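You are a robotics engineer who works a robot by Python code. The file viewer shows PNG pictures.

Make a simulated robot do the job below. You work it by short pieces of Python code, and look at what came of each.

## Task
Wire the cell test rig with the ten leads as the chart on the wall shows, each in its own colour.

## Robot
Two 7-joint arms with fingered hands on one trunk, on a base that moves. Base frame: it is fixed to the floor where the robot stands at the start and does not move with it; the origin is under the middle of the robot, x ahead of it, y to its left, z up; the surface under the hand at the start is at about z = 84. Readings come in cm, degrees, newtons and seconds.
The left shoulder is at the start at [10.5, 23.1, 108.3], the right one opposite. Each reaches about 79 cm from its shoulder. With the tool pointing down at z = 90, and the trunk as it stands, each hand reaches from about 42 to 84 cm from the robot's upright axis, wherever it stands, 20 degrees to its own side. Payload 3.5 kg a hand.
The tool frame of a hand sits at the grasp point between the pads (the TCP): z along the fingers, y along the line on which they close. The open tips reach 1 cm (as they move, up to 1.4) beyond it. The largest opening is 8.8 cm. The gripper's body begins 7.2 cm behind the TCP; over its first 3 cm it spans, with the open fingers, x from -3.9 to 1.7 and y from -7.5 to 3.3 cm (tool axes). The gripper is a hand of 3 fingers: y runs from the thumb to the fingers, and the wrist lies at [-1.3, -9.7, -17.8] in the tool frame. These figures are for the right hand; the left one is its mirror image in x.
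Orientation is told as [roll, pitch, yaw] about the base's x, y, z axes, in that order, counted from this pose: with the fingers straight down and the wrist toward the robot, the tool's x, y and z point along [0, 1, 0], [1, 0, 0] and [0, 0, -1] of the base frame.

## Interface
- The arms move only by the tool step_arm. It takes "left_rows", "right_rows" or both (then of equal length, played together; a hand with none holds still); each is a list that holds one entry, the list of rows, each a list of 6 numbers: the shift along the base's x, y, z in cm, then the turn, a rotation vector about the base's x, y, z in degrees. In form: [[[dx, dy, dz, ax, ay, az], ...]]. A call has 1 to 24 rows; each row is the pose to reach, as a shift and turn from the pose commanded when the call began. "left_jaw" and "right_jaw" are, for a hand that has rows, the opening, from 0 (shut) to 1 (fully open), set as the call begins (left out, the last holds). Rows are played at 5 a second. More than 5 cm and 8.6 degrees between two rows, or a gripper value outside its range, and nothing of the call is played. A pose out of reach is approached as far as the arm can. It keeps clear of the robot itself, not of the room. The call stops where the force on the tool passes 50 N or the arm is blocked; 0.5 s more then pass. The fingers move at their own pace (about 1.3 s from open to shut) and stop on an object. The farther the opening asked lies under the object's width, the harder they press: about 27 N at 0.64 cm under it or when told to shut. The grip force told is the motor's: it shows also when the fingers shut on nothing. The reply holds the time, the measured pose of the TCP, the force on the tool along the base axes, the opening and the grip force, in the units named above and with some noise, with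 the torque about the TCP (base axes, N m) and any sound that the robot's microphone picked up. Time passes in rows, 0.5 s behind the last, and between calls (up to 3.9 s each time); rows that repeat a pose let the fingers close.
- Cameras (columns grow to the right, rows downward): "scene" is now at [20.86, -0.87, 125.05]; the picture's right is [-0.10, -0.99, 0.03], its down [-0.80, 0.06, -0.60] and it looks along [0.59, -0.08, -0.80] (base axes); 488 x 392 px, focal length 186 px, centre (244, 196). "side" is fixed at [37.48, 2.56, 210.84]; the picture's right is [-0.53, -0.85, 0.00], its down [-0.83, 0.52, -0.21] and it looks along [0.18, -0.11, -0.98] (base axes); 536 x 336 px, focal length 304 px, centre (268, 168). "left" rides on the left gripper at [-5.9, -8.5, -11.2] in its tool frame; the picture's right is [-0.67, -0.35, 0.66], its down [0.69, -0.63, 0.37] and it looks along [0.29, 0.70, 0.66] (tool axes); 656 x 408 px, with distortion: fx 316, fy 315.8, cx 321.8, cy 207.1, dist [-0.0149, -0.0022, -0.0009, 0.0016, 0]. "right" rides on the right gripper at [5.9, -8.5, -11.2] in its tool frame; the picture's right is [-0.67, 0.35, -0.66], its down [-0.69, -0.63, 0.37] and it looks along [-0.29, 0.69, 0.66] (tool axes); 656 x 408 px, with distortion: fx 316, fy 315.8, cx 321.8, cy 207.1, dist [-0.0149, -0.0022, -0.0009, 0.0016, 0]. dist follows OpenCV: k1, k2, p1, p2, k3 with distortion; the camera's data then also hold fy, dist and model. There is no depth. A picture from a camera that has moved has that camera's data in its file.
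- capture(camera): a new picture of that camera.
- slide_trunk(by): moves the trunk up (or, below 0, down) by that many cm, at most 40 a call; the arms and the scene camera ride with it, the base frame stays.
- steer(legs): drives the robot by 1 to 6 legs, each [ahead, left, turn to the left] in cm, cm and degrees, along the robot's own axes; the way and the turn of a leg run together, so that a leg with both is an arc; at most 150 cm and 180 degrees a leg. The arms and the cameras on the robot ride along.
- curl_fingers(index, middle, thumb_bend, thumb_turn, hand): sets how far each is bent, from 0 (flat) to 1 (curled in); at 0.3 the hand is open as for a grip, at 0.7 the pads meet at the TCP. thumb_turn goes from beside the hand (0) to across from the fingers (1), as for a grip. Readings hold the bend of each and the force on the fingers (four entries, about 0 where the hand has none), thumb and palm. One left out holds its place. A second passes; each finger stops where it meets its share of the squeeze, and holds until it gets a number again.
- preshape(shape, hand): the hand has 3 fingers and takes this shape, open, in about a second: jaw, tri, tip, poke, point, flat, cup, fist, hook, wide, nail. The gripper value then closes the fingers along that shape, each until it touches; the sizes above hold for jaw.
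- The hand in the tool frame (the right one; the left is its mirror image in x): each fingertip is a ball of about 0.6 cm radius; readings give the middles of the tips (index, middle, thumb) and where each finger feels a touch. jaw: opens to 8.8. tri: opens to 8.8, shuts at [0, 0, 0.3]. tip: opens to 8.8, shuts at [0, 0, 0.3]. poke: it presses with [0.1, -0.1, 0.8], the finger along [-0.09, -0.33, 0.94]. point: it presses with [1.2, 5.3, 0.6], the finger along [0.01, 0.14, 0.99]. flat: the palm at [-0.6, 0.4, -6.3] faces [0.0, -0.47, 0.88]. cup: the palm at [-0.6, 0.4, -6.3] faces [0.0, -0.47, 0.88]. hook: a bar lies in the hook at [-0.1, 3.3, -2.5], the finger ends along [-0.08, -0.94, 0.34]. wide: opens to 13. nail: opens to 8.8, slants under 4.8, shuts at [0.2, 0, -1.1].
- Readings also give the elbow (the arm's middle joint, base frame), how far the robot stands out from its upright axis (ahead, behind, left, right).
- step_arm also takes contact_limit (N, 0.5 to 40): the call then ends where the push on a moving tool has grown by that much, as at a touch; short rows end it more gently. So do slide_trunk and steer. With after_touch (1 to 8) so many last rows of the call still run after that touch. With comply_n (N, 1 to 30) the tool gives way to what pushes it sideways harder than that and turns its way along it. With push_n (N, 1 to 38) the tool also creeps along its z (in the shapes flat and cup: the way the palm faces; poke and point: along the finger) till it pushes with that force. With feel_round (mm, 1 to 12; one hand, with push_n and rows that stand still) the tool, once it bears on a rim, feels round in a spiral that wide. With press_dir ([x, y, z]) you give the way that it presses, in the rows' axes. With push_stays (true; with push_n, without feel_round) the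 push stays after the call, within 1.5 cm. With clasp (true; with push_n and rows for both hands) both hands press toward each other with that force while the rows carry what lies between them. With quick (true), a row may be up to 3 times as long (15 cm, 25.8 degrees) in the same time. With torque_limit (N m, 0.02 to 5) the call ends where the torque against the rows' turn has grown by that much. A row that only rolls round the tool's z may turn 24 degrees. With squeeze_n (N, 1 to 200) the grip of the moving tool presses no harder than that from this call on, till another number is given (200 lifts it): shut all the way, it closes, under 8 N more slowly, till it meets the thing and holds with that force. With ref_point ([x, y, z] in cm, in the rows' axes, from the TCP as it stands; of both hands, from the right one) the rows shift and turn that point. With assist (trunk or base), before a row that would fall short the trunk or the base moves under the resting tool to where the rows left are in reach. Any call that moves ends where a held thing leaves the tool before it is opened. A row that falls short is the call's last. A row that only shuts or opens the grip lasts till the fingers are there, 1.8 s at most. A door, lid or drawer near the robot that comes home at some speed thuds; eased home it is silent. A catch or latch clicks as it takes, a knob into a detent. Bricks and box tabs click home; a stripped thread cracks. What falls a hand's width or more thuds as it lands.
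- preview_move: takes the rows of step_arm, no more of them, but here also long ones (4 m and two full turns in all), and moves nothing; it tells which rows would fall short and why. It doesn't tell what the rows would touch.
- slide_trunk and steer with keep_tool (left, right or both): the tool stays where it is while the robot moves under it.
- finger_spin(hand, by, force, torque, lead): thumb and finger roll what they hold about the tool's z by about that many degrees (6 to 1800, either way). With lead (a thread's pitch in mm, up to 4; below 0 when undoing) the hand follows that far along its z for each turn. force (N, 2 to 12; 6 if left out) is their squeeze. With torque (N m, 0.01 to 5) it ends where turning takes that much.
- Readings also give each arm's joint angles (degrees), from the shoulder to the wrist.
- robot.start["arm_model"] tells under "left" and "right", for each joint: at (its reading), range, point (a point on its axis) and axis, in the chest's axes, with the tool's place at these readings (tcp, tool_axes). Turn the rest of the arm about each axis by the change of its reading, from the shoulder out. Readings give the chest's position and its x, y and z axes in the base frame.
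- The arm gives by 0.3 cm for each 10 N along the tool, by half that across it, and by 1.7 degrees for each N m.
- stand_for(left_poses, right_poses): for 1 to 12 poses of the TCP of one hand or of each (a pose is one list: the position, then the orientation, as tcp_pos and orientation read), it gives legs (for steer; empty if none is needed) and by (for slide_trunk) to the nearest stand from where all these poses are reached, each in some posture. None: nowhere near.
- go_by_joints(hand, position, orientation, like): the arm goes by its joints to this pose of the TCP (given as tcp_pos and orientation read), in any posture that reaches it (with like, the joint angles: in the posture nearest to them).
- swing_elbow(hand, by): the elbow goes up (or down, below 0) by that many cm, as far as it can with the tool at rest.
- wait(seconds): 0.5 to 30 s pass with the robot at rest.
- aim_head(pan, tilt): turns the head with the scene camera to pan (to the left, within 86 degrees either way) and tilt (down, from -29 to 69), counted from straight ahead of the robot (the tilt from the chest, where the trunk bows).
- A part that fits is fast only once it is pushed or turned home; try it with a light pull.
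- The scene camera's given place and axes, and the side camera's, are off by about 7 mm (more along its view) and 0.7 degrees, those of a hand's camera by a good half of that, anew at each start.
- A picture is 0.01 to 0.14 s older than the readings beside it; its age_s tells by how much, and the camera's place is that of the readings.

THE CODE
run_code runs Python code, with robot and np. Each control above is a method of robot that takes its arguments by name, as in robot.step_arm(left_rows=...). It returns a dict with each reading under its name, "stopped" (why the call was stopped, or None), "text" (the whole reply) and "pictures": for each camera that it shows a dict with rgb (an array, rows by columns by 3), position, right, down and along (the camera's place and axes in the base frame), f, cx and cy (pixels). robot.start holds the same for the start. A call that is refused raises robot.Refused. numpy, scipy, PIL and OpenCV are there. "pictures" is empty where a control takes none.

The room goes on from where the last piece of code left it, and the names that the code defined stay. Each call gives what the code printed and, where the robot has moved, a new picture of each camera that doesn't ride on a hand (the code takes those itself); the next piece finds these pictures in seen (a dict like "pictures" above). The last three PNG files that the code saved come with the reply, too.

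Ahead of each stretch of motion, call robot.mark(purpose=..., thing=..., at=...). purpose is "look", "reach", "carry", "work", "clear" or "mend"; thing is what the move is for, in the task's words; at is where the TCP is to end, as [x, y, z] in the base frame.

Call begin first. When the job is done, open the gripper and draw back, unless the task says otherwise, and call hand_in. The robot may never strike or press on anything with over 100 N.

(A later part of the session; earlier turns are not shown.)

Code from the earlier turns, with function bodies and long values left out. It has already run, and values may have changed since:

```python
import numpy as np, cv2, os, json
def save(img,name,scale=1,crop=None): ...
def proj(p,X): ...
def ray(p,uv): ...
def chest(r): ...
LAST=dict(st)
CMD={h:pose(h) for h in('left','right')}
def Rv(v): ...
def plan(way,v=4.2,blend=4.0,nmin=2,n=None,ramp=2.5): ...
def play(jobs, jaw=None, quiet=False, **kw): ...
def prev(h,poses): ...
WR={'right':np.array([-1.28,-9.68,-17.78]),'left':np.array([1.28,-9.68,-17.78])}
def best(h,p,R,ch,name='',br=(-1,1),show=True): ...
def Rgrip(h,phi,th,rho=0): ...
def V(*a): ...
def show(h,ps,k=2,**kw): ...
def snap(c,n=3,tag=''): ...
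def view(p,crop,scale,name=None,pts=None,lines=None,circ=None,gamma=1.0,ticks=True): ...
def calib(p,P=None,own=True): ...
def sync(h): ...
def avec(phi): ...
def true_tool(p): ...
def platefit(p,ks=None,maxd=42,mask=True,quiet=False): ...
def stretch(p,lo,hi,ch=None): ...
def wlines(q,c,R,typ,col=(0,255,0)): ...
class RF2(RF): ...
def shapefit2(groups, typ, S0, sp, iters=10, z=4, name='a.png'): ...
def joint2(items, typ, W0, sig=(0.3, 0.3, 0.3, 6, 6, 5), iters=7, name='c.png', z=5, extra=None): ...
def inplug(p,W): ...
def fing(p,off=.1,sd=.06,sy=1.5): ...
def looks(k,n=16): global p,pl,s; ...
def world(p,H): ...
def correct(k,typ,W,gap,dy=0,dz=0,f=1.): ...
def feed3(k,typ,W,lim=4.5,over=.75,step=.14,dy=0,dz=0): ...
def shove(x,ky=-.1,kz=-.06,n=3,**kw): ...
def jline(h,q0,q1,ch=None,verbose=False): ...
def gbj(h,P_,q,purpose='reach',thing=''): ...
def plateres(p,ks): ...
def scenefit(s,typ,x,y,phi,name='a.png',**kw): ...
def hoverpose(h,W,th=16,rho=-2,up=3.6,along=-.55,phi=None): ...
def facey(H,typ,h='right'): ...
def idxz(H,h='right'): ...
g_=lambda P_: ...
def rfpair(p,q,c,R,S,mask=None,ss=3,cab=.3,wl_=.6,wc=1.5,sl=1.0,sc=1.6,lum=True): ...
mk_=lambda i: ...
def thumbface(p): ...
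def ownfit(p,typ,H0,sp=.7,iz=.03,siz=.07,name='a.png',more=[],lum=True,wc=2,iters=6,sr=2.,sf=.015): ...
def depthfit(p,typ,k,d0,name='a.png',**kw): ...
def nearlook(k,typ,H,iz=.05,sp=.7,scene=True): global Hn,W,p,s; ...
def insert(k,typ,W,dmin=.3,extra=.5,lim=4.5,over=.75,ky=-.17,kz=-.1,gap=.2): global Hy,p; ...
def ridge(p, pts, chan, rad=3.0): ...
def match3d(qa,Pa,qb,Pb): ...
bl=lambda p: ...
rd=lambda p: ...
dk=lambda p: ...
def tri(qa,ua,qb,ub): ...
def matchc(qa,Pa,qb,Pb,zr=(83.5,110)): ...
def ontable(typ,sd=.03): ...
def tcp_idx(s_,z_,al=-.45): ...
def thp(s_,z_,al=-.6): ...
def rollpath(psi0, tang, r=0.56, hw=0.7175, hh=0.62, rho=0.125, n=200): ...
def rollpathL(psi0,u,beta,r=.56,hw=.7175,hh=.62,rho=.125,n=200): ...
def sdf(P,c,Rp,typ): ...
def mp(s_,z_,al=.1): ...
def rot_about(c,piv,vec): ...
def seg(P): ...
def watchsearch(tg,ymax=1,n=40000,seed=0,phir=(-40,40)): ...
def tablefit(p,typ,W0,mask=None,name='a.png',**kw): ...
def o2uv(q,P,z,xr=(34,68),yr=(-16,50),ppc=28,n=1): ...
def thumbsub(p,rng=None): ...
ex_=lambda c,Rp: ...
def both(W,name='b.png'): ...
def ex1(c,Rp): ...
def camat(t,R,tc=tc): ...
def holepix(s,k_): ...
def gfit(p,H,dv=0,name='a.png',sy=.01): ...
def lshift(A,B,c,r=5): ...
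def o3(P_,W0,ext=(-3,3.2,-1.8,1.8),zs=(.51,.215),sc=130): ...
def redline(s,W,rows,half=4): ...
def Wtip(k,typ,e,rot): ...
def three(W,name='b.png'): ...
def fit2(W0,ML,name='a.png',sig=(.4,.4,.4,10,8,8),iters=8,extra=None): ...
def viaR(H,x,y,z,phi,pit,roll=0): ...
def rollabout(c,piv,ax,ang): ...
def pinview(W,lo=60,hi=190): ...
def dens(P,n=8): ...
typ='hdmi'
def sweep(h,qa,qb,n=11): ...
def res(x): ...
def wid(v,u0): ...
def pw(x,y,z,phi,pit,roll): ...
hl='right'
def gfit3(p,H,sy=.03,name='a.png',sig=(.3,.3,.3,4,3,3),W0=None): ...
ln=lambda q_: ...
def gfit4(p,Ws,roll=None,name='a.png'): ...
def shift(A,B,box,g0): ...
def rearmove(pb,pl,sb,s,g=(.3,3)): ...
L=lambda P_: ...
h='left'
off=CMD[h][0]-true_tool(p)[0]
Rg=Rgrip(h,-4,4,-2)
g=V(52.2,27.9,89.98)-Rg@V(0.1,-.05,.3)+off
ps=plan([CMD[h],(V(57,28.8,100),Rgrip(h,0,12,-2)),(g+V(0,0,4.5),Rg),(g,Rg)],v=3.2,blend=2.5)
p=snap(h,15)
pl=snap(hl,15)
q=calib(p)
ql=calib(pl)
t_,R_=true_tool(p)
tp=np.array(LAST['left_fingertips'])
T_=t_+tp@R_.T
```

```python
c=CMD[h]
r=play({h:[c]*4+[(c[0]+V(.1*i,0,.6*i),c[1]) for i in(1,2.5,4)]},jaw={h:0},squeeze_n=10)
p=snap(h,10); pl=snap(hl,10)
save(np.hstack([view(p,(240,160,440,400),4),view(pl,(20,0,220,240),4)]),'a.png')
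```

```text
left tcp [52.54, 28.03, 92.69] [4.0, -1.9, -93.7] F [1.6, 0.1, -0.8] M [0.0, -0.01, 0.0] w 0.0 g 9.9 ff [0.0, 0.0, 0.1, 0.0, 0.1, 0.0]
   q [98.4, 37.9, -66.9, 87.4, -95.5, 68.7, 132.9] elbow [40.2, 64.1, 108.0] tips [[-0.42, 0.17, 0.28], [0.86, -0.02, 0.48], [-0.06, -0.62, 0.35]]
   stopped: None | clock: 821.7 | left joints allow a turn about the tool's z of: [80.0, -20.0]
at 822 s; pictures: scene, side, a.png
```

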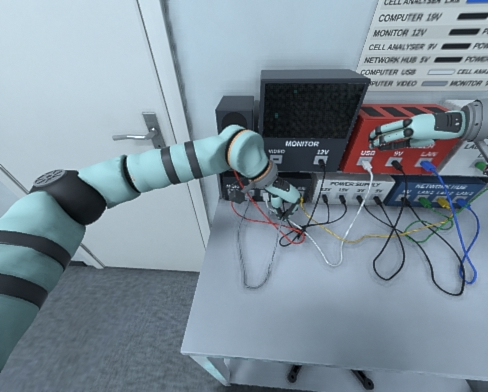

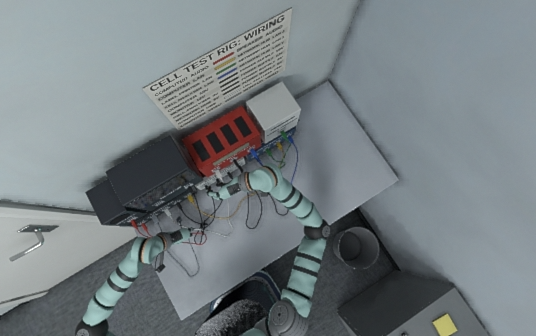

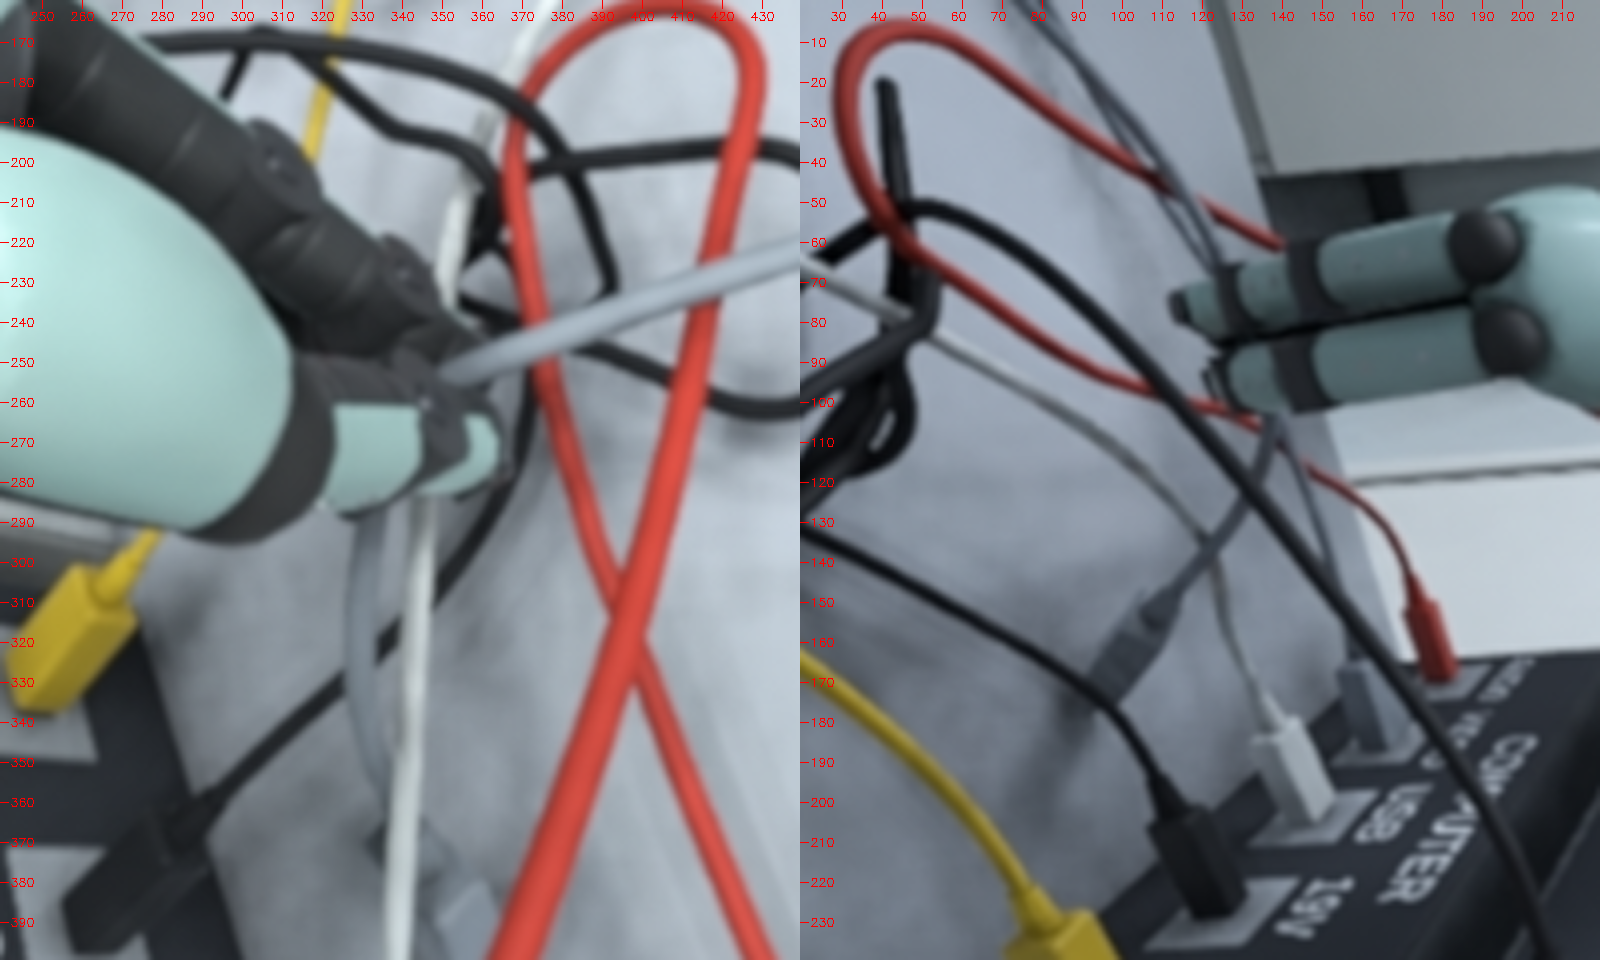

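```python
c=CMD[h]
e1=(V(54.2,26.6,105),Rgrip(h,-4,6,-2))
ps=plan([c,(V(54.3,27.0,96),Rgrip(h,-4,5,-2)),e1],v=2.2,blend=2.5)
robot.mark(purpose='mend',thing='lift the fallen grey plug out by its cord',at=[54.2,26.6,105])
r=play({h:ps})
p=snap(h,10); pl=snap(hl,10); s=snap('scene',10)
save(p,'a.png',2); save(pl,'b.png',2); view(s,(200,90,360,300),6,'c.png')
```

```text
left tcp [54.0, 26.44, 105.08] [6.0, -1.9, -93.7] F [0.8, -0.2, -0.7] M [0.0, 0.0, -0.01] w 0.0 g 9.8 ff [0.0, 0.0, 0.0, 0.0, 0.1, 0.0]
   q [112.5, 36.1, -63.7, 75.7, -90.4, 80.5, 126.7] elbow [39.82, 60.94, 114.78] tips [[-0.59, 0.14, 0.3], [0.9, -0.11, 0.33], [-0.28, -0.64, 0.32]]
   stopped: None | clock: 824.1 | left joints allow a turn about the tool's z of: [50.0, -30.0]
at 824 s; pictures: scene, side, a.png, b.png, c.png
```

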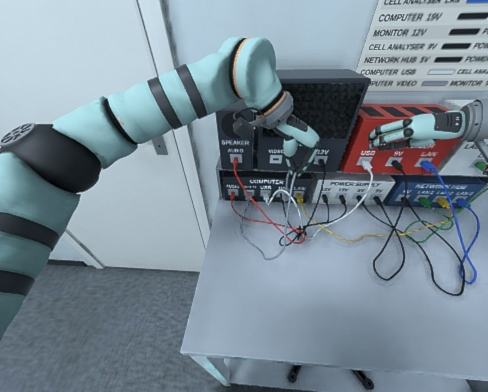

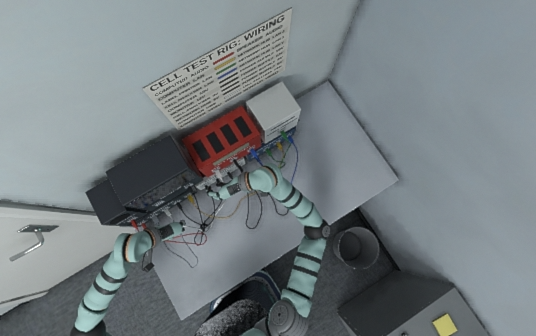

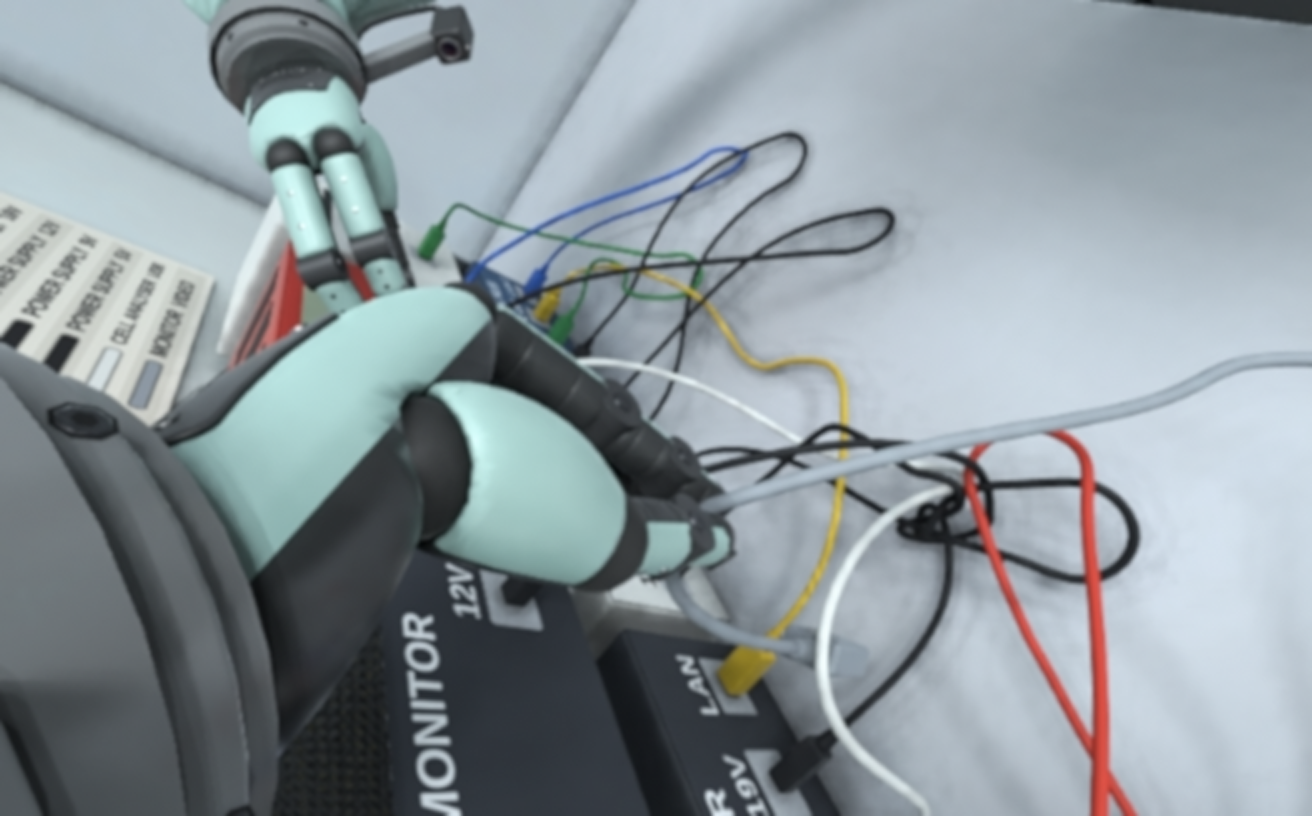

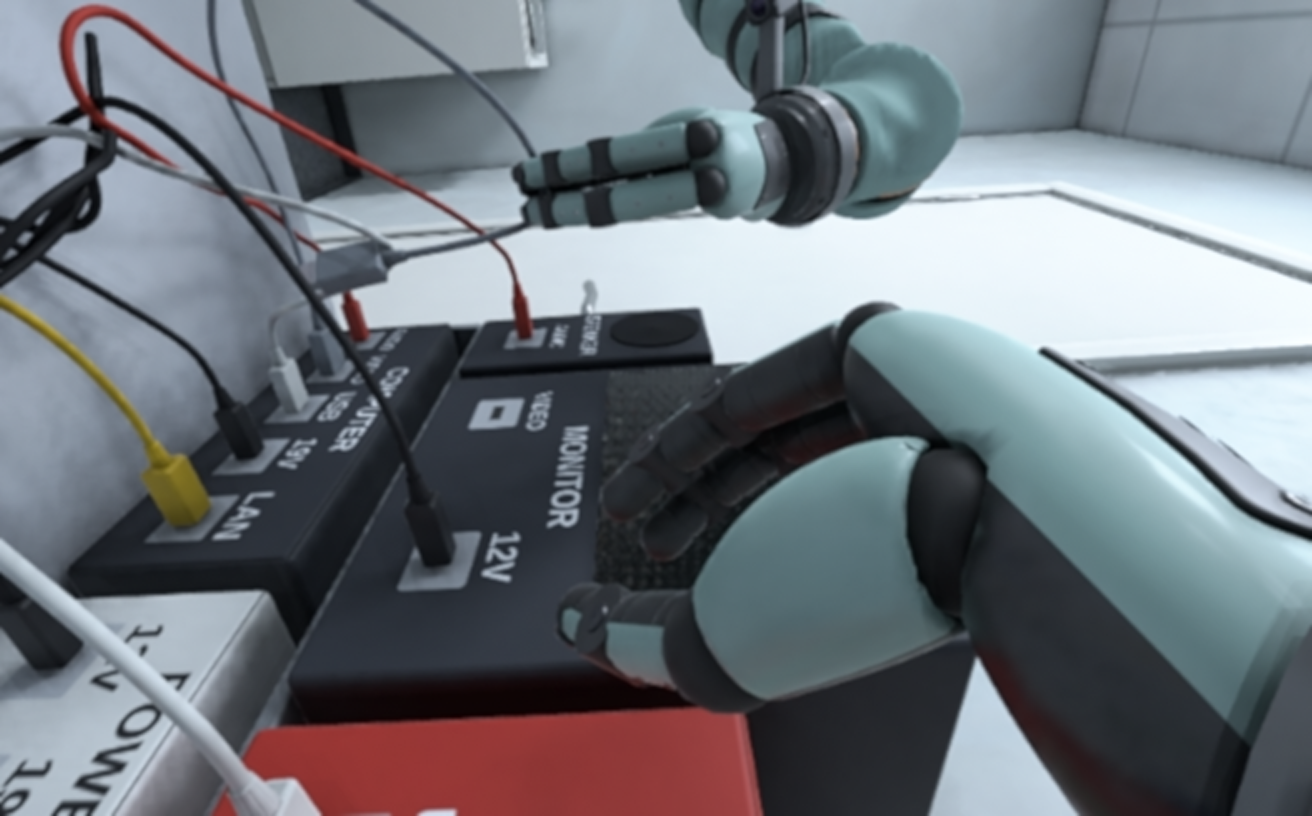

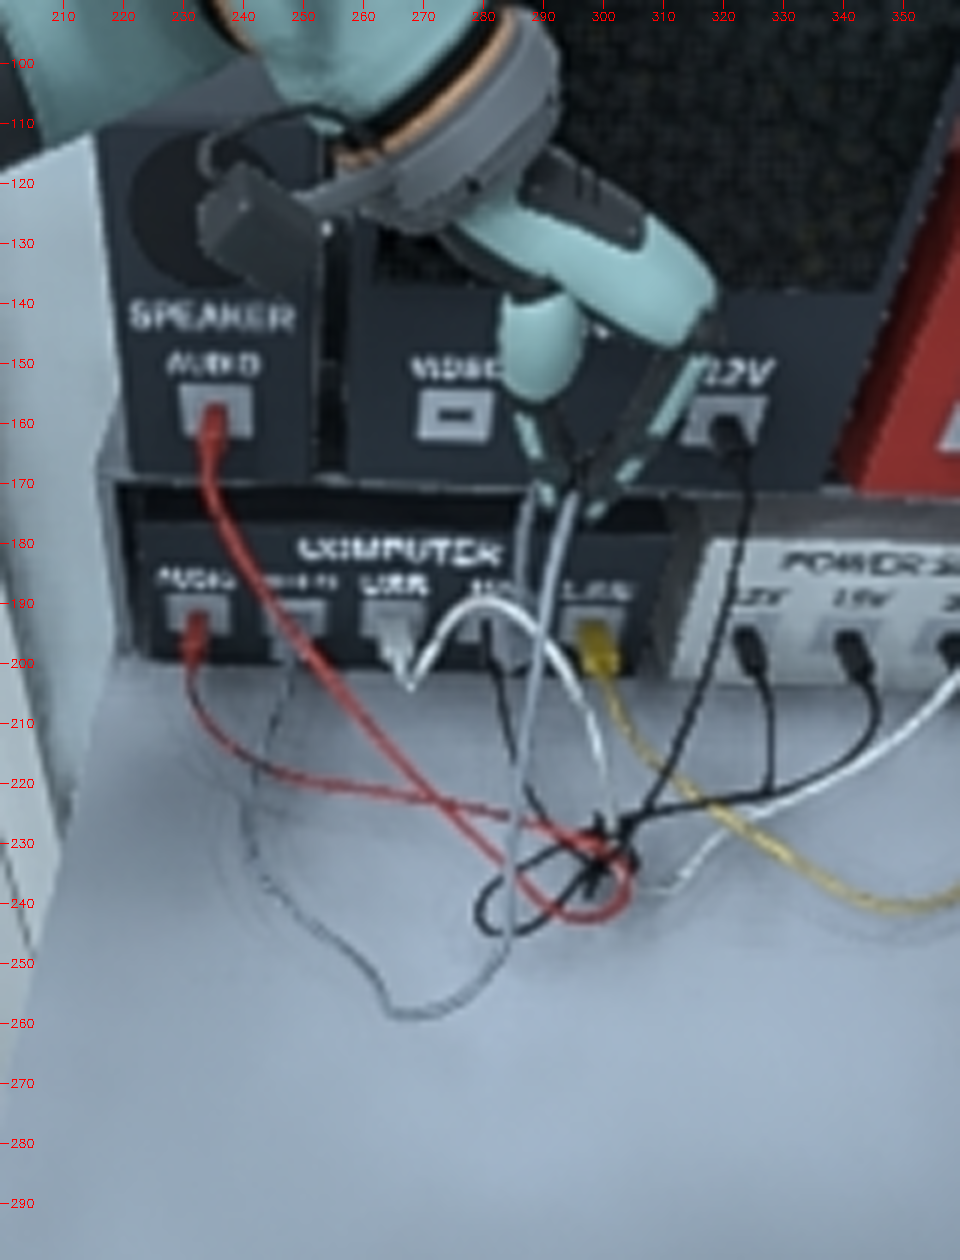

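```python
p=snap(h,25); pl=snap(hl,25); s=snap('scene',25)
platefit(p,quiet=True); platefit(pl,maxd=60,quiet=True); platefit(s,maxd=80,mask=False,quiet=True); q=calib(p); ql=calib(pl); qs=calib(s)
save(np.hstack([view(stretch(p,20,230),(330,225,490,408),5),view(stretch(pl,10,200),(110,70,280,253),5)]),'a.png')
wl=[(463,403),(440,386),(420,363),(412,335),(414,305),(424,280),(445,257),(472,245)]
wr_=[(140,178),(137,165),(143,155),(153,150),(175,141),(195,128),(188,118),(165,107),(130,97),(95,88),(60,76),(30,66)]
print(matchc(q,np.array(wl),ql,dens(wr_)))
ws_=[(268,204),(272,196),(276,191),(281,189.5),(287,192),(293,199),(298,210),(301,222)]
print(matchc(q,np.array(wl),qs,dens(ws_)))
print('relief end',tri(q,(385,322),ql,(206,126.5)),'rear',tri(q,(402,326),ql,(192,130)),'tip',tri(q,(430,331),ql,(148,140)))
```

```text
[[[57.1, 32.3, 95.5]], [[60.5, 29.4, 89.9], [58.6, 30.4, 93.8], [57.4, 31.1, 96.2]], [[60.4, 27.6, 91.0]], [[59.0, 26.1, 92.2], [57.9, 27.1, 94.6], [56.6, 28.3, 97.3]], [[55.3, 26.9, 97.2]], [[54.1, 25.6, 96.2]], [[52.5, 24.1, 93.4]], [[50.9, 23.3, 90.2]]]
[[], [[58.8, 30.3, 93.4]], [[57.7, 29.4, 96.3]], [[56.4, 28.4, 97.8]], [[54.8, 27.5, 98.5], [59.1, 22.3, 87.9]], [[53.1, 27.2, 99.2], [54.6, 24.8, 94.6]], [[50.7, 28.7, 102.1], [52.5, 24.0, 93.3]], [[49.2, 30.0, 103.7]]]
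relief end (array([56.6, 27.3, 98.9]), np.float64(0.42)) rear (array([56.7, 27.5, 97.4]), np.float64(0.06)) tip (array([57.2, 27.2, 93.2]), np.float64(0.14))
at 824 s; pictures: a.png
```

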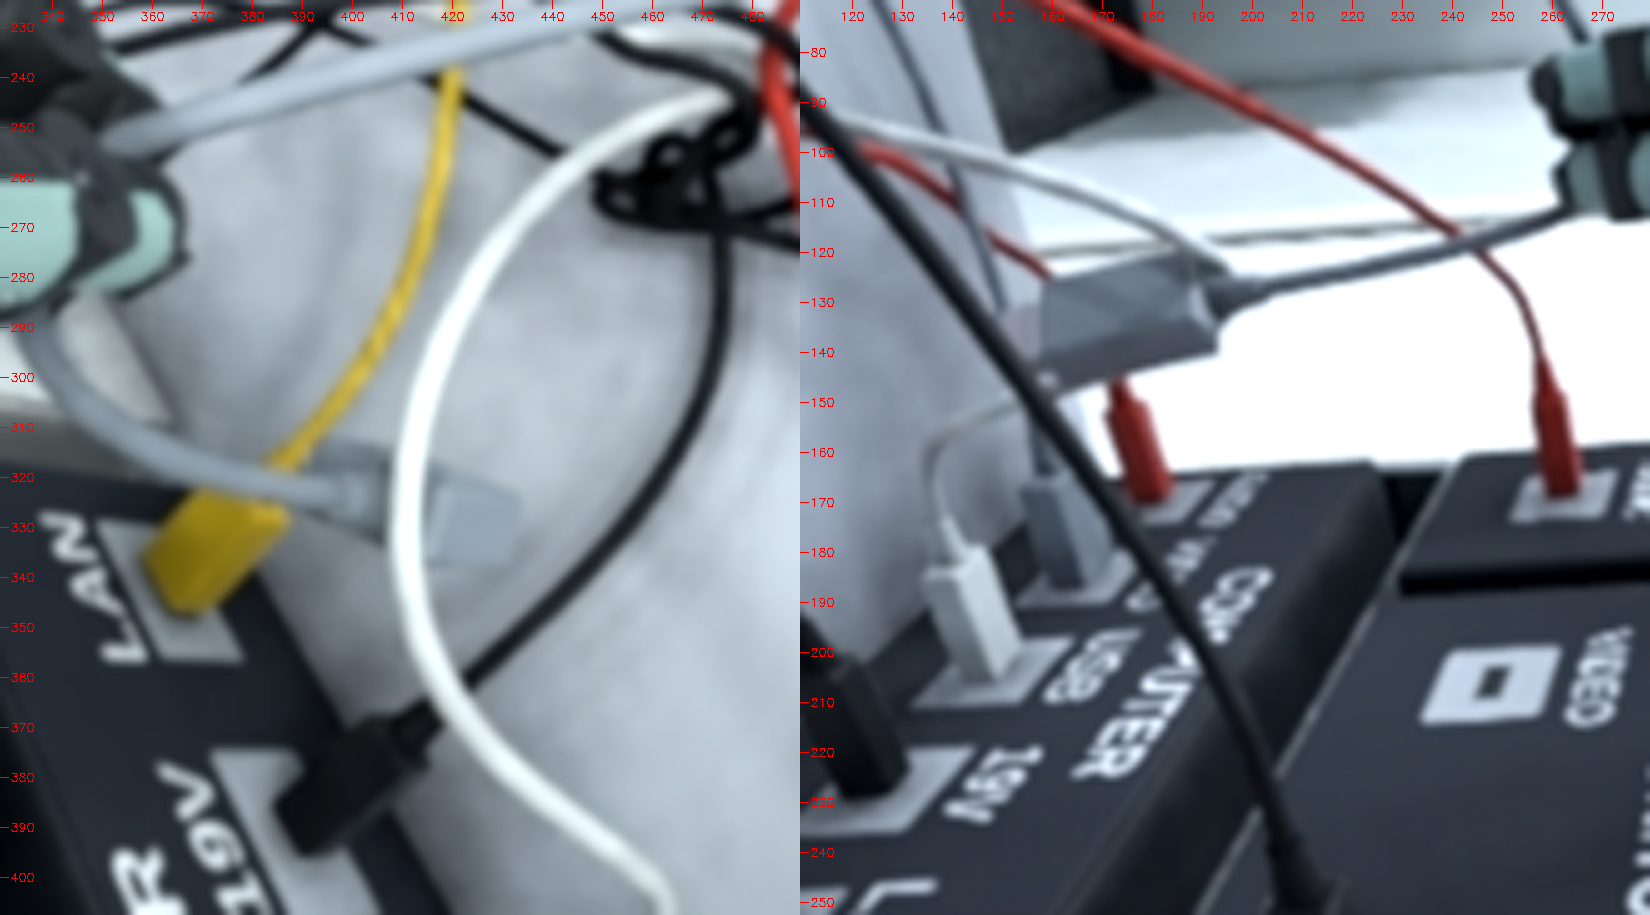

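```python
c=CMD[h]
e1=(V(56.8,23.8,105.5),Rgrip(h,-4,6,-2))
ps=plan([c,(V(55.3,25.3,104.2),c[1]),e1],v=1.2,blend=1.5,ramp=2)
robot.mark(purpose='mend',thing='slip the white lead off the grey plug',at=[56.8,23.8,105.5])
r=play({h:ps})
p=snap(h,10); pl=snap(hl,10); s=snap('scene',10)
save(np.hstack([view(stretch(p,20,230),(320,205,520,408),4),view(stretch(pl,10,200),(90,70,290,273),4)]),'a.png'); view(s,(230,150,360,270),8,'c.png')
```

```text
left tcp [56.52, 23.71, 105.68] [5.9, -1.9, -93.8] F [0.3, -0.4, 0.2] M [-0.04, -0.01, 0.02] w 0.0 g 10.6 ff [0.1, 0.0, 0.0, 0.0, 0.1, 0.0]
   q [115.7, 28.1, -65.0, 61.0, -89.4, 82.9, 119.5] elbow [39.68, 56.55, 115.77] tips [[-0.59, 0.14, 0.3], [0.9, -0.11, 0.33], [-0.28, -0.64, 0.32]]
   stopped: None | clock: 825.5 | left joints allow a turn about the tool's z of: [30.0, -30.0]
at 826 s; pictures: scene, side, a.png, c.png
```

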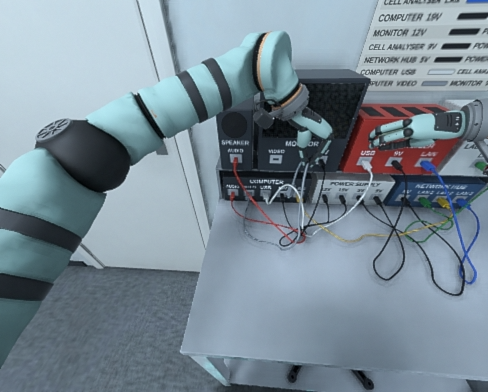

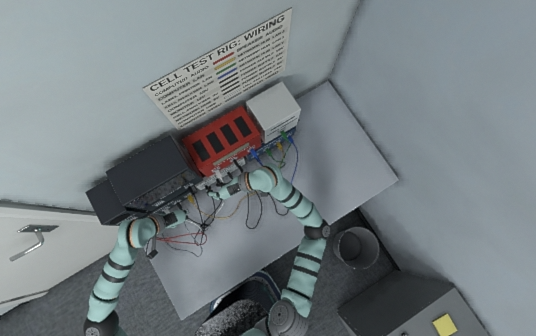

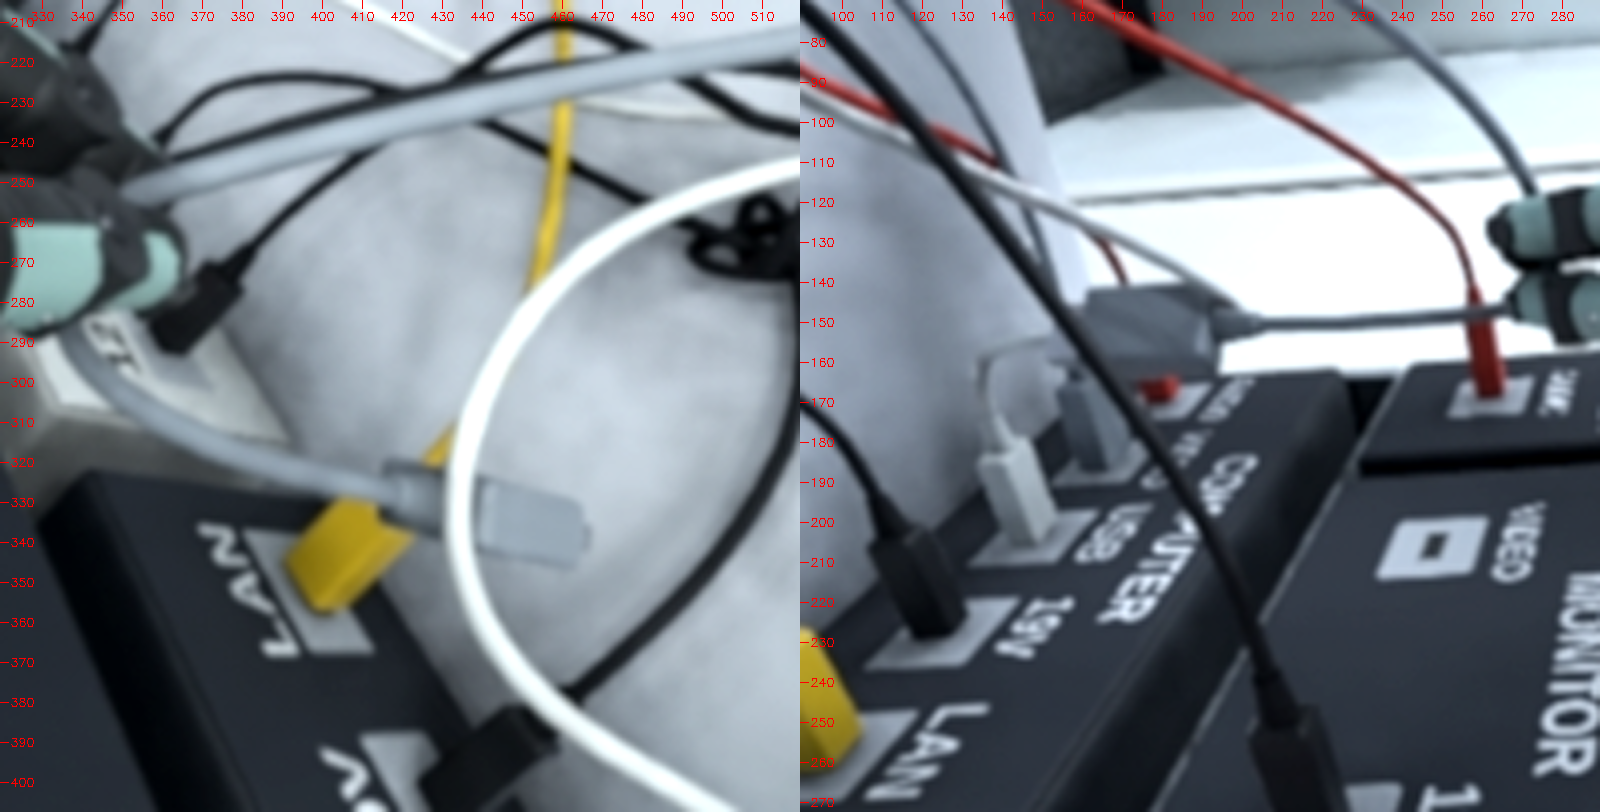

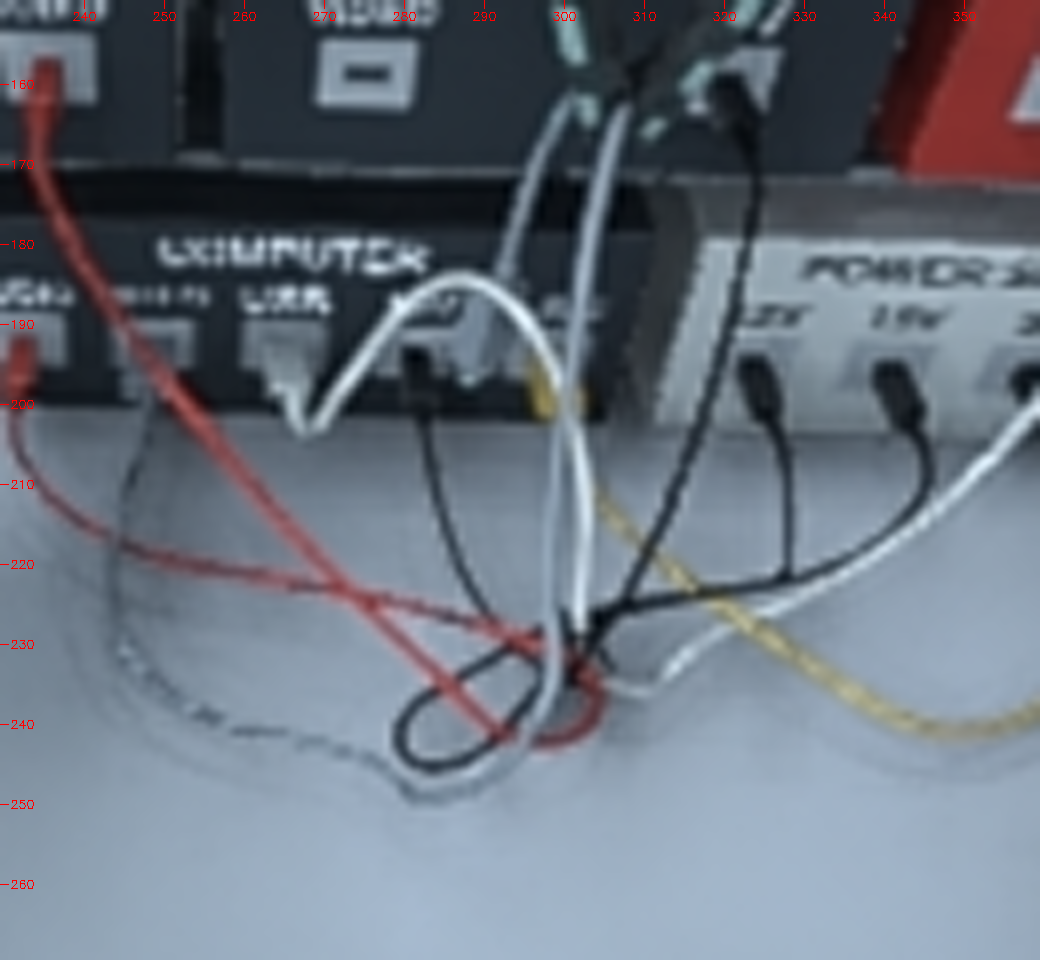

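```python
platefit(p,quiet=True); platefit(pl,maxd=60,quiet=True); platefit(s,maxd=80,mask=False,quiet=True); q=calib(p); ql=calib(pl); qs=calib(s)
print('rear',tri(q,(428,332),ql,(192,151)),'tip',tri(q,(460,337),ql,(152,154)))
print(matchc(q,np.array([(470,392),(445,368),(434,335),(440,300),(460,270),(490,252)]),qs,dens([(268,203),(274,195),(280,187.5),(287,184),(293,187),(299,196),(302,210),(302,226)])))
c=CMD[h]
e1=(V(57.8,22.2,101.8),c[1])
ps=plan([c,(V(56.7,23.8,101.8),c[1]),e1],v=1.3,blend=1.2,ramp=2)
r=play({h:ps})
p=snap(h,10); pl=snap(hl,10); s=snap('scene',10)
save(np.hstack([view(stretch(p,20,230),(340,205,540,408),4),view(stretch(pl,10,200),(50,70,250,273),4)]),'a.png'); view(s,(230,150,360,270),8,'c.png')
```

```text
rear (array([58.2, 25.8, 97.6]), np.float64(0.07)) tip (array([58.2, 26. , 93.8]), np.float64(0.13))
[[[59.5, 29.0, 94.7]], [[59.0, 27.7, 96.9]], [[57.9, 26.4, 98.1]], [[56.6, 24.5, 96.7], [57.8, 23.0, 93.2]], [], [[51.7, 27.1, 102.5], [52.5, 23.5, 94.4]]]
left tcp [57.64, 22.15, 101.94] [6.0, -1.9, -93.7] F [0.6, -0.2, -0.1] M [-0.01, -0.01, 0.0] w 0.0 g 10.1 ff [0.0, 0.0, 0.0, 0.0, 0.0, 0.0]
   q [113.0, 24.4, -66.0, 58.0, -90.1, 79.4, 118.7] elbow [40.01, 54.99, 113.61] tips [[-0.59, 0.14, 0.3], [0.87, -0.22, 0.3], [-0.28, -0.64, 0.32]]
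   stopped: None | clock: 827.6 | left joints allow a turn about the tool's z of: [20.0, -30.0]
at 828 s; pictures: scene, side, a.png, c.png
```

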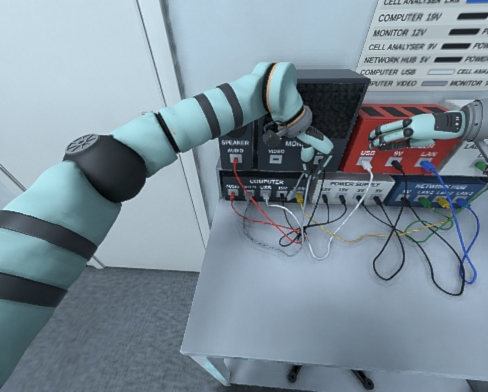

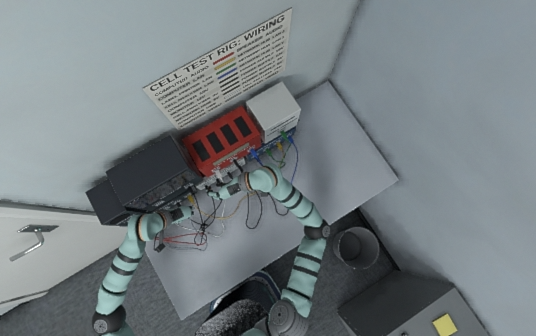

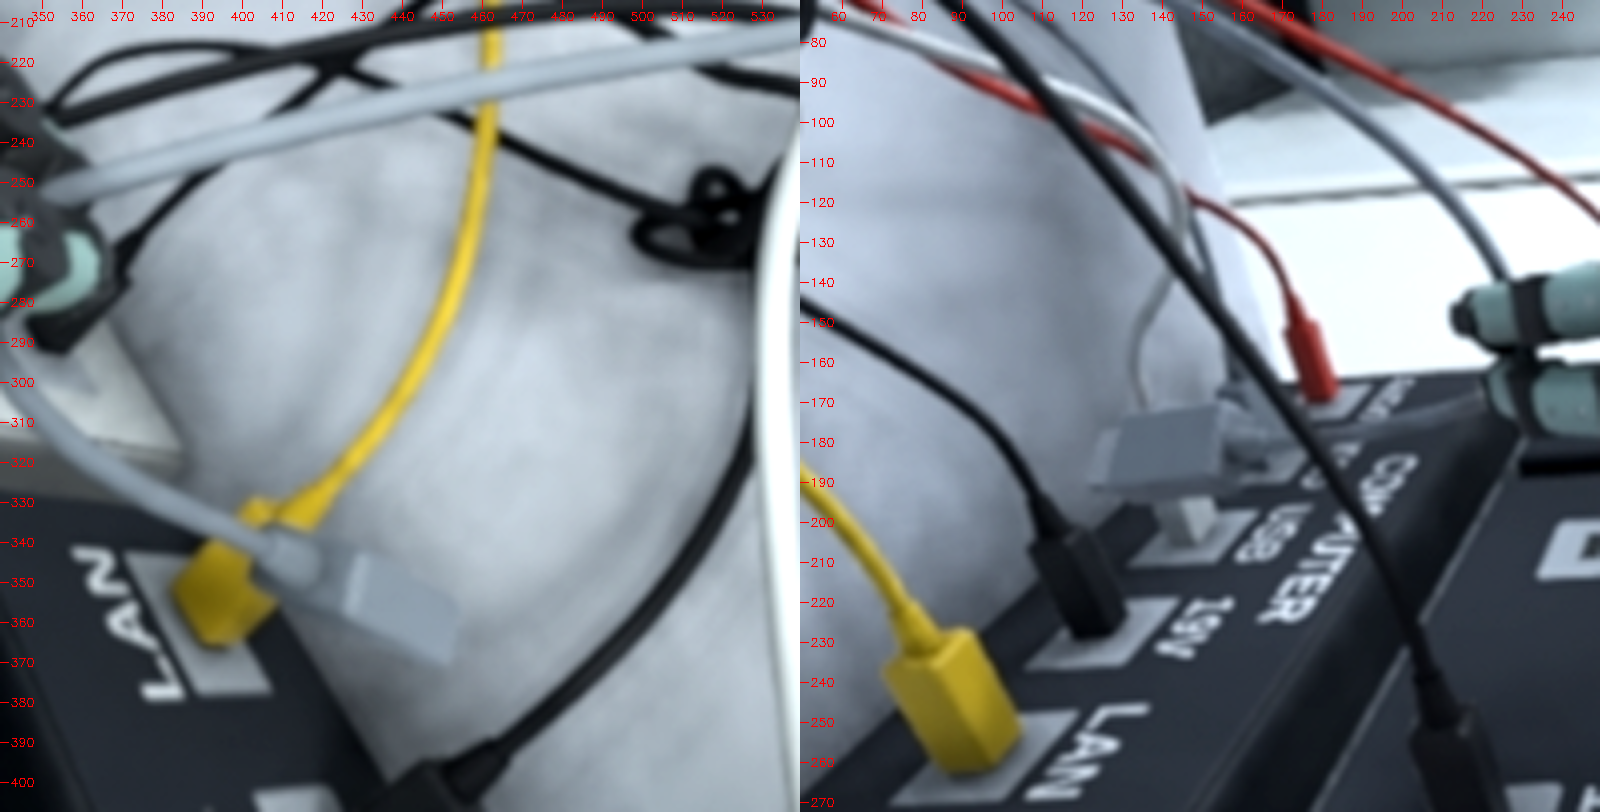

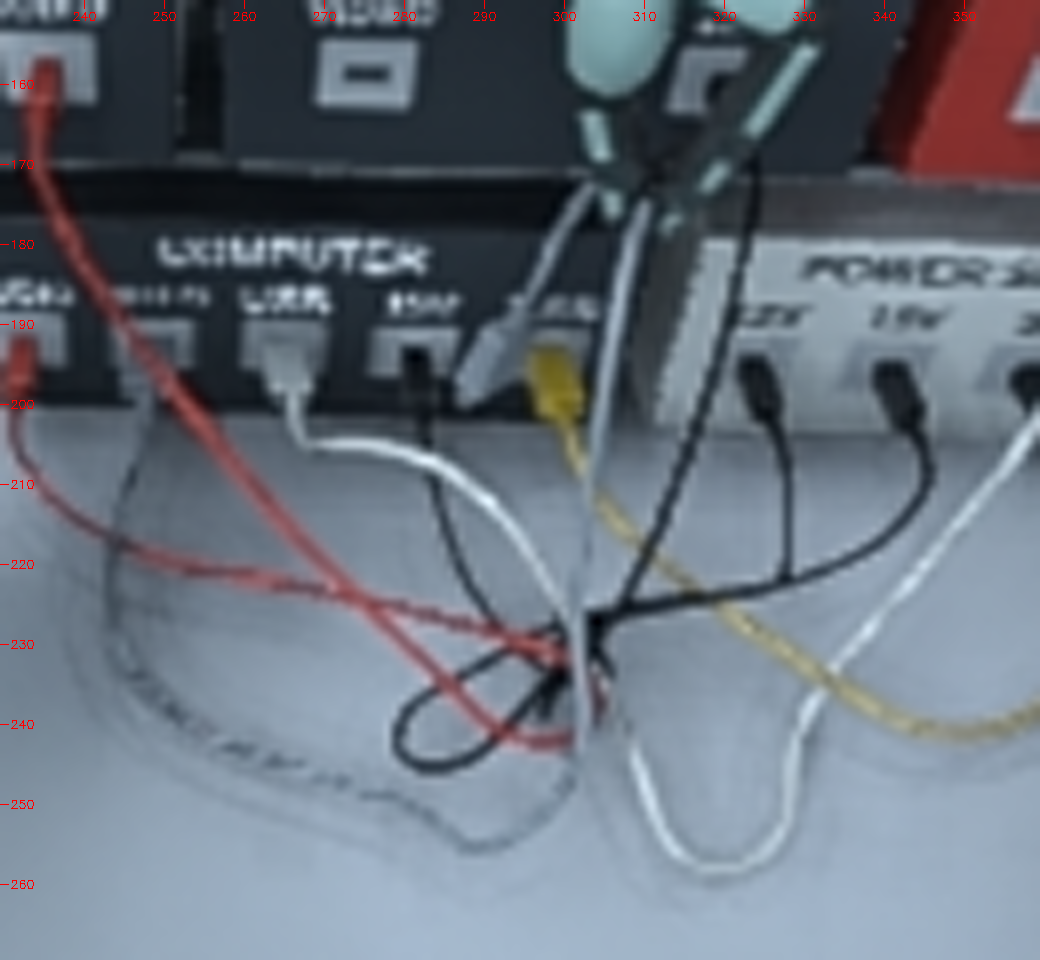

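```python
p=snap(h,25); pl=snap(hl,25); s=snap('scene',25)
platefit(p,quiet=True); platefit(pl,maxd=60,quiet=True); platefit(s,maxd=80,mask=False,quiet=True); q=calib(p); ql=calib(pl); qs=calib(s)
A_=tri(q,(416,347),ql,(154,181)); B_=tri(q,(440,360),ql,(129,183)); print(A_,B_)
a=B_[0]-A_[0]; a/=np.linalg.norm(a); c0=(A_[0]+B_[0])/2
best_=[]
for ang in (-30,-50,-70):
    n=avec(ang); n=n-(n@a)*a; n/=np.linalg.norm(n); Rp=np.array([a,np.cross(n,a),n]).T
    Z=np.zeros(p['rgb'].shape[:2],bool)
    Wx=joint2([(p,Z,dict(sl=1.0,wl_=.3,wc=2)),(pl,Z,dict(sl=1.0,wl_=.3,wc=2))],typ,(c0,Rp),sig=(.4,.4,.4,15,8,8),name='a.png',iters=8,z=4); print(ang,Wx[0],Wx[1].T.round(2).tolist()); best_.append(Wx)
Wd=best_[1]
save(np.hstack([view(stretch(p,20,230),(385,315,475,385),10,lines=wlines(q,*Wd,typ)),view(stretch(pl,10,200),(110,150,190,220),10,lines=wlines(ql,*Wd,typ))]),'b.png')
```

```text
(array([60.4, 24.5, 94. ]), np.float64(0.18)) (array([60.7, 25.1, 91.3]), np.float64(0.26))
change [ 0.04 -0.05  0.04 -8.44  2.21  1.68] +- [0.02 0.01 0.01 0.46 0.27 0.33] tip sd [0.02 0.02] rms [4.7, 4.3]
-30 [60.57 24.75 92.6 ] [[0.09, 0.26, -0.96], [0.35, 0.9, 0.27], [0.93, -0.36, -0.01]]
change [ 0.05 -0.1   0.13 -4.6  -0.77 -1.47] +- [0.02 0.01 0.01 0.64 0.31 0.28] tip sd [0.02 0.02] rms [7.4, 5.6]
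-50 [60.56 24.65 92.57] [[0.1, 0.19, -0.98], [0.69, 0.69, 0.2], [0.71, -0.7, -0.06]]
change [ 0.09 -0.07  0.08 13.34 -0.62 -2.34] +- [0.01 0.01 0.01 0.57 0.27 0.23] tip sd [0.01 0.01] rms [6.8, 4.9]
-70 [60.52 24.73 92.53] [[0.07, 0.2, -0.98], [0.99, 0.12, 0.1], [0.14, -0.97, -0.18]]
at 828 s; pictures: a.png, b.png
```

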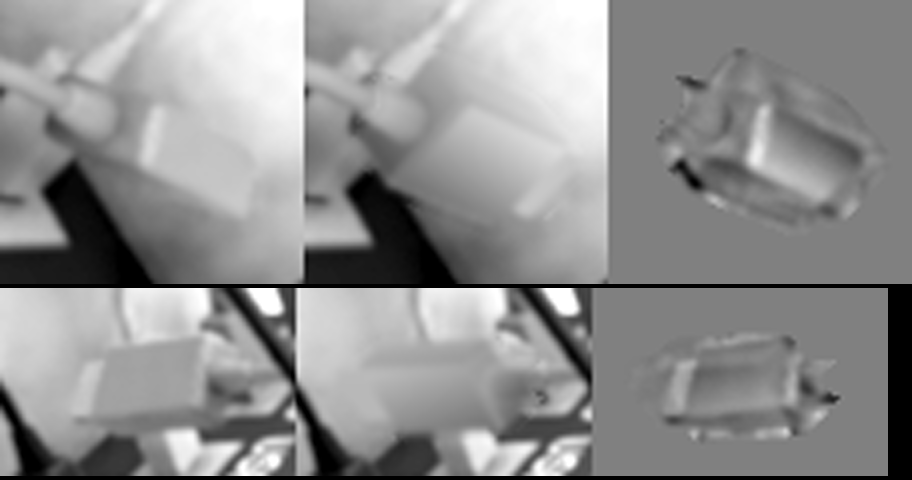

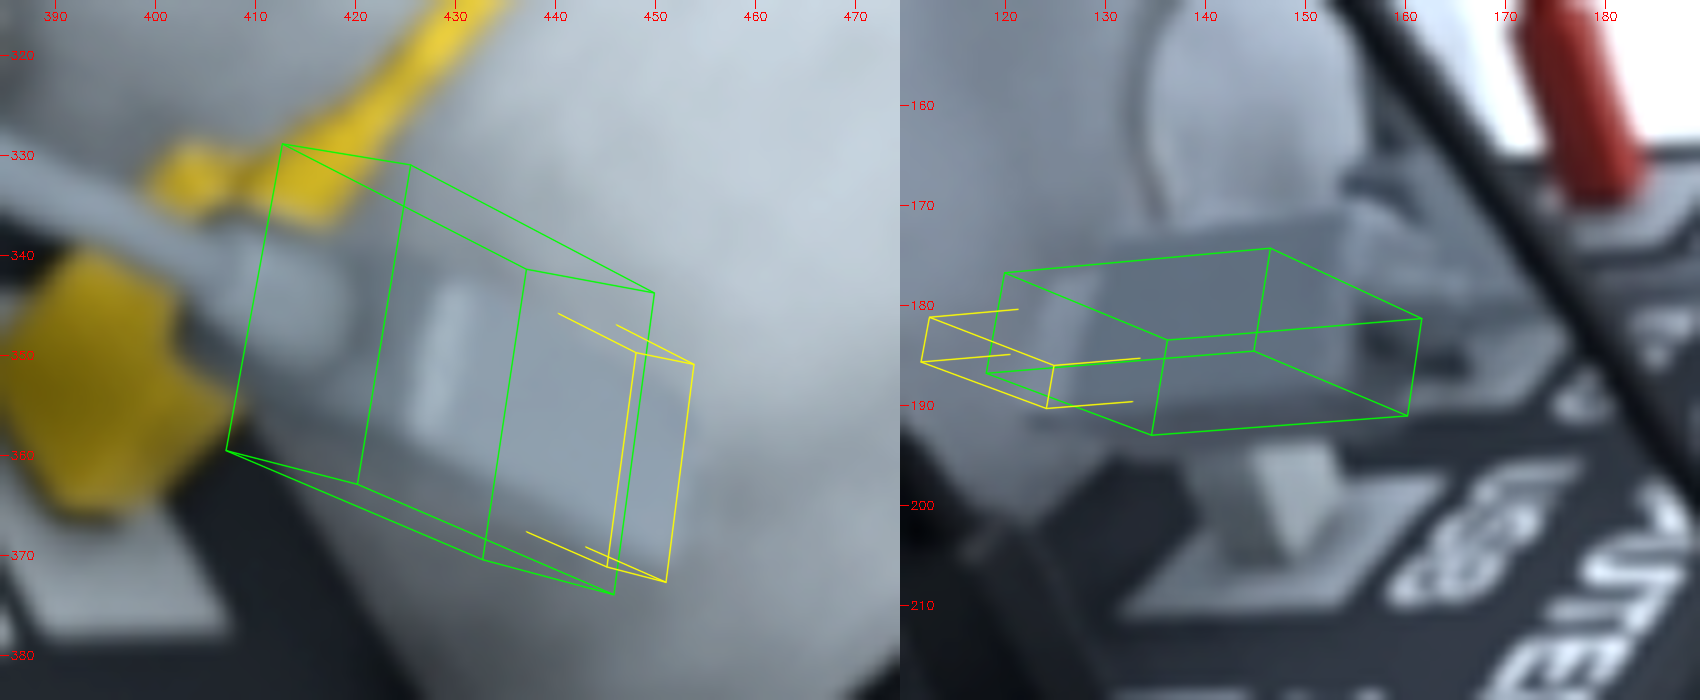

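```python
best_=[]
for ang in (-115,-135):
    n=avec(ang); n=n-(n@a)*a; n/=np.linalg.norm(n); Rp=np.array([a,np.cross(n,a),n]).T
    Wx=joint2([(p,Z,dict(sl=1.0,wl_=.3,wc=2)),(pl,Z,dict(sl=1.0,wl_=.3,wc=2))],typ,(c0,Rp),sig=(.4,.4,.4,15,8,8),name='a.png',iters=8,z=4); print(ang,Wx[0],Wx[1].T.round(2).tolist()); best_.append(Wx)
Wd=best_[1]
save(np.hstack([view(stretch(p,20,230),(385,315,475,385),10,lines=wlines(q,*Wd,typ)),view(stretch(pl,10,200),(110,150,190,220),10,lines=wlines(ql,*Wd,typ))]),'b.png')
def gripfor(hh,W,th=16,along=-.55,dz=-.1,dy=0):
    Rrel=Rgrip(hh,0,th,0); R_=W[1]@Rrel; return W[0]+W[1]@V(along,dy,dz)-R_@V(0,-.05,.3),R_
ch=chest(LAST)
for yaw in (0,20,40,60):
  for P_ in (V(46,24,100),V(50,24,102)):
    Wh=(P_,Rv([0,0,yaw])@Wd[1]); t1,R1=gripfor('right',Wh); best('right',t1,R1,ch,'yaw %d'%yaw); print('   wr',(t1+R1@WR['right']).round(0),'cam',(t1+R1@V(5.9,-8.5,-11.2)).round(0))
print(LAST['right_joint angles'])
```

```text
change [-0.18 -0.   -0.04 10.21  2.2  -1.04] +- [0.01 0.01 0.01 0.61 0.23 0.28] tip sd [0.01 0.01] rms [5.3, 5.8]
-115 [60.54 24.8  92.83] [[0.11, 0.26, -0.96], [0.82, -0.57, -0.06], [-0.56, -0.78, -0.27]]
change [-0.26 -0.03 -0.06  4.3   0.27  1.11] +- [0.01 0.01 0.01 0.4  0.25 0.26] tip sd [0.02 0.02] rms [2.4, 4.0]
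-135 [60.54 24.81 92.91] [[0.12, 0.2, -0.97], [0.65, -0.76, -0.08], [-0.75, -0.62, -0.23]]
yaw 0 r | none | none
   wr [ 26.  19. 101.] cam [ 32.  23. 108.]
yaw 0 r | none | none
   wr [ 30.  19. 103.] cam [ 36.  23. 110.]
yaw 20 r | none | none
   wr [ 29.  13. 101.] cam [ 34.  18. 108.]
yaw 20 r | none | none
   wr [ 33.  13. 103.] cam [ 38.  18. 110.]
yaw 40 r | m3 [28, 67, -17, 141, 37, -33, 143] el[19, -16, 94] J7 -165..166 | m3 [28, 67, -17, 141, -160, 33, -54] el[19, -16, 94] J7 -54..45
   wr [ 34.   8. 101.] cam [ 36.  14. 108.]
yaw 40 r | m10 [37, 66, -19, 134, 46, -33, 137] el[22, -15, 95] J7 -164..168 | m10 [37, 66, -19, 134, -151, 33, -60] el[22, -15, 95] J7 -59..54
   wr [ 38.   8. 103.] cam [ 40.  14. 110.]
yaw 60 r | m17 [32, 65, -15, 127, 112, -29, 68] el[20, -15, 94] J7 -69..68 | m17 [32, 65, -15, 127, -83, 29, -127] el[20, -15, 94] J7 -166..170
   wr [ 40.   4. 101.] cam [ 40.  12. 108.]
yaw 60 r | m25 [41, 63, -17, 119, 117, -33, 68] el[23, -14, 94] J7 -58..67 | m25 [41, 63, -17, 119, -81, 33, -130] el[23, -14, 94] J7 -159..171
   wr [ 44.   4. 103.] cam [ 44.  12. 110.]
[60.8, 66.6, -6.5, 89.5, -85.2, 83.0, 78.7]
at 828 s; pictures: a.png, b.png
```

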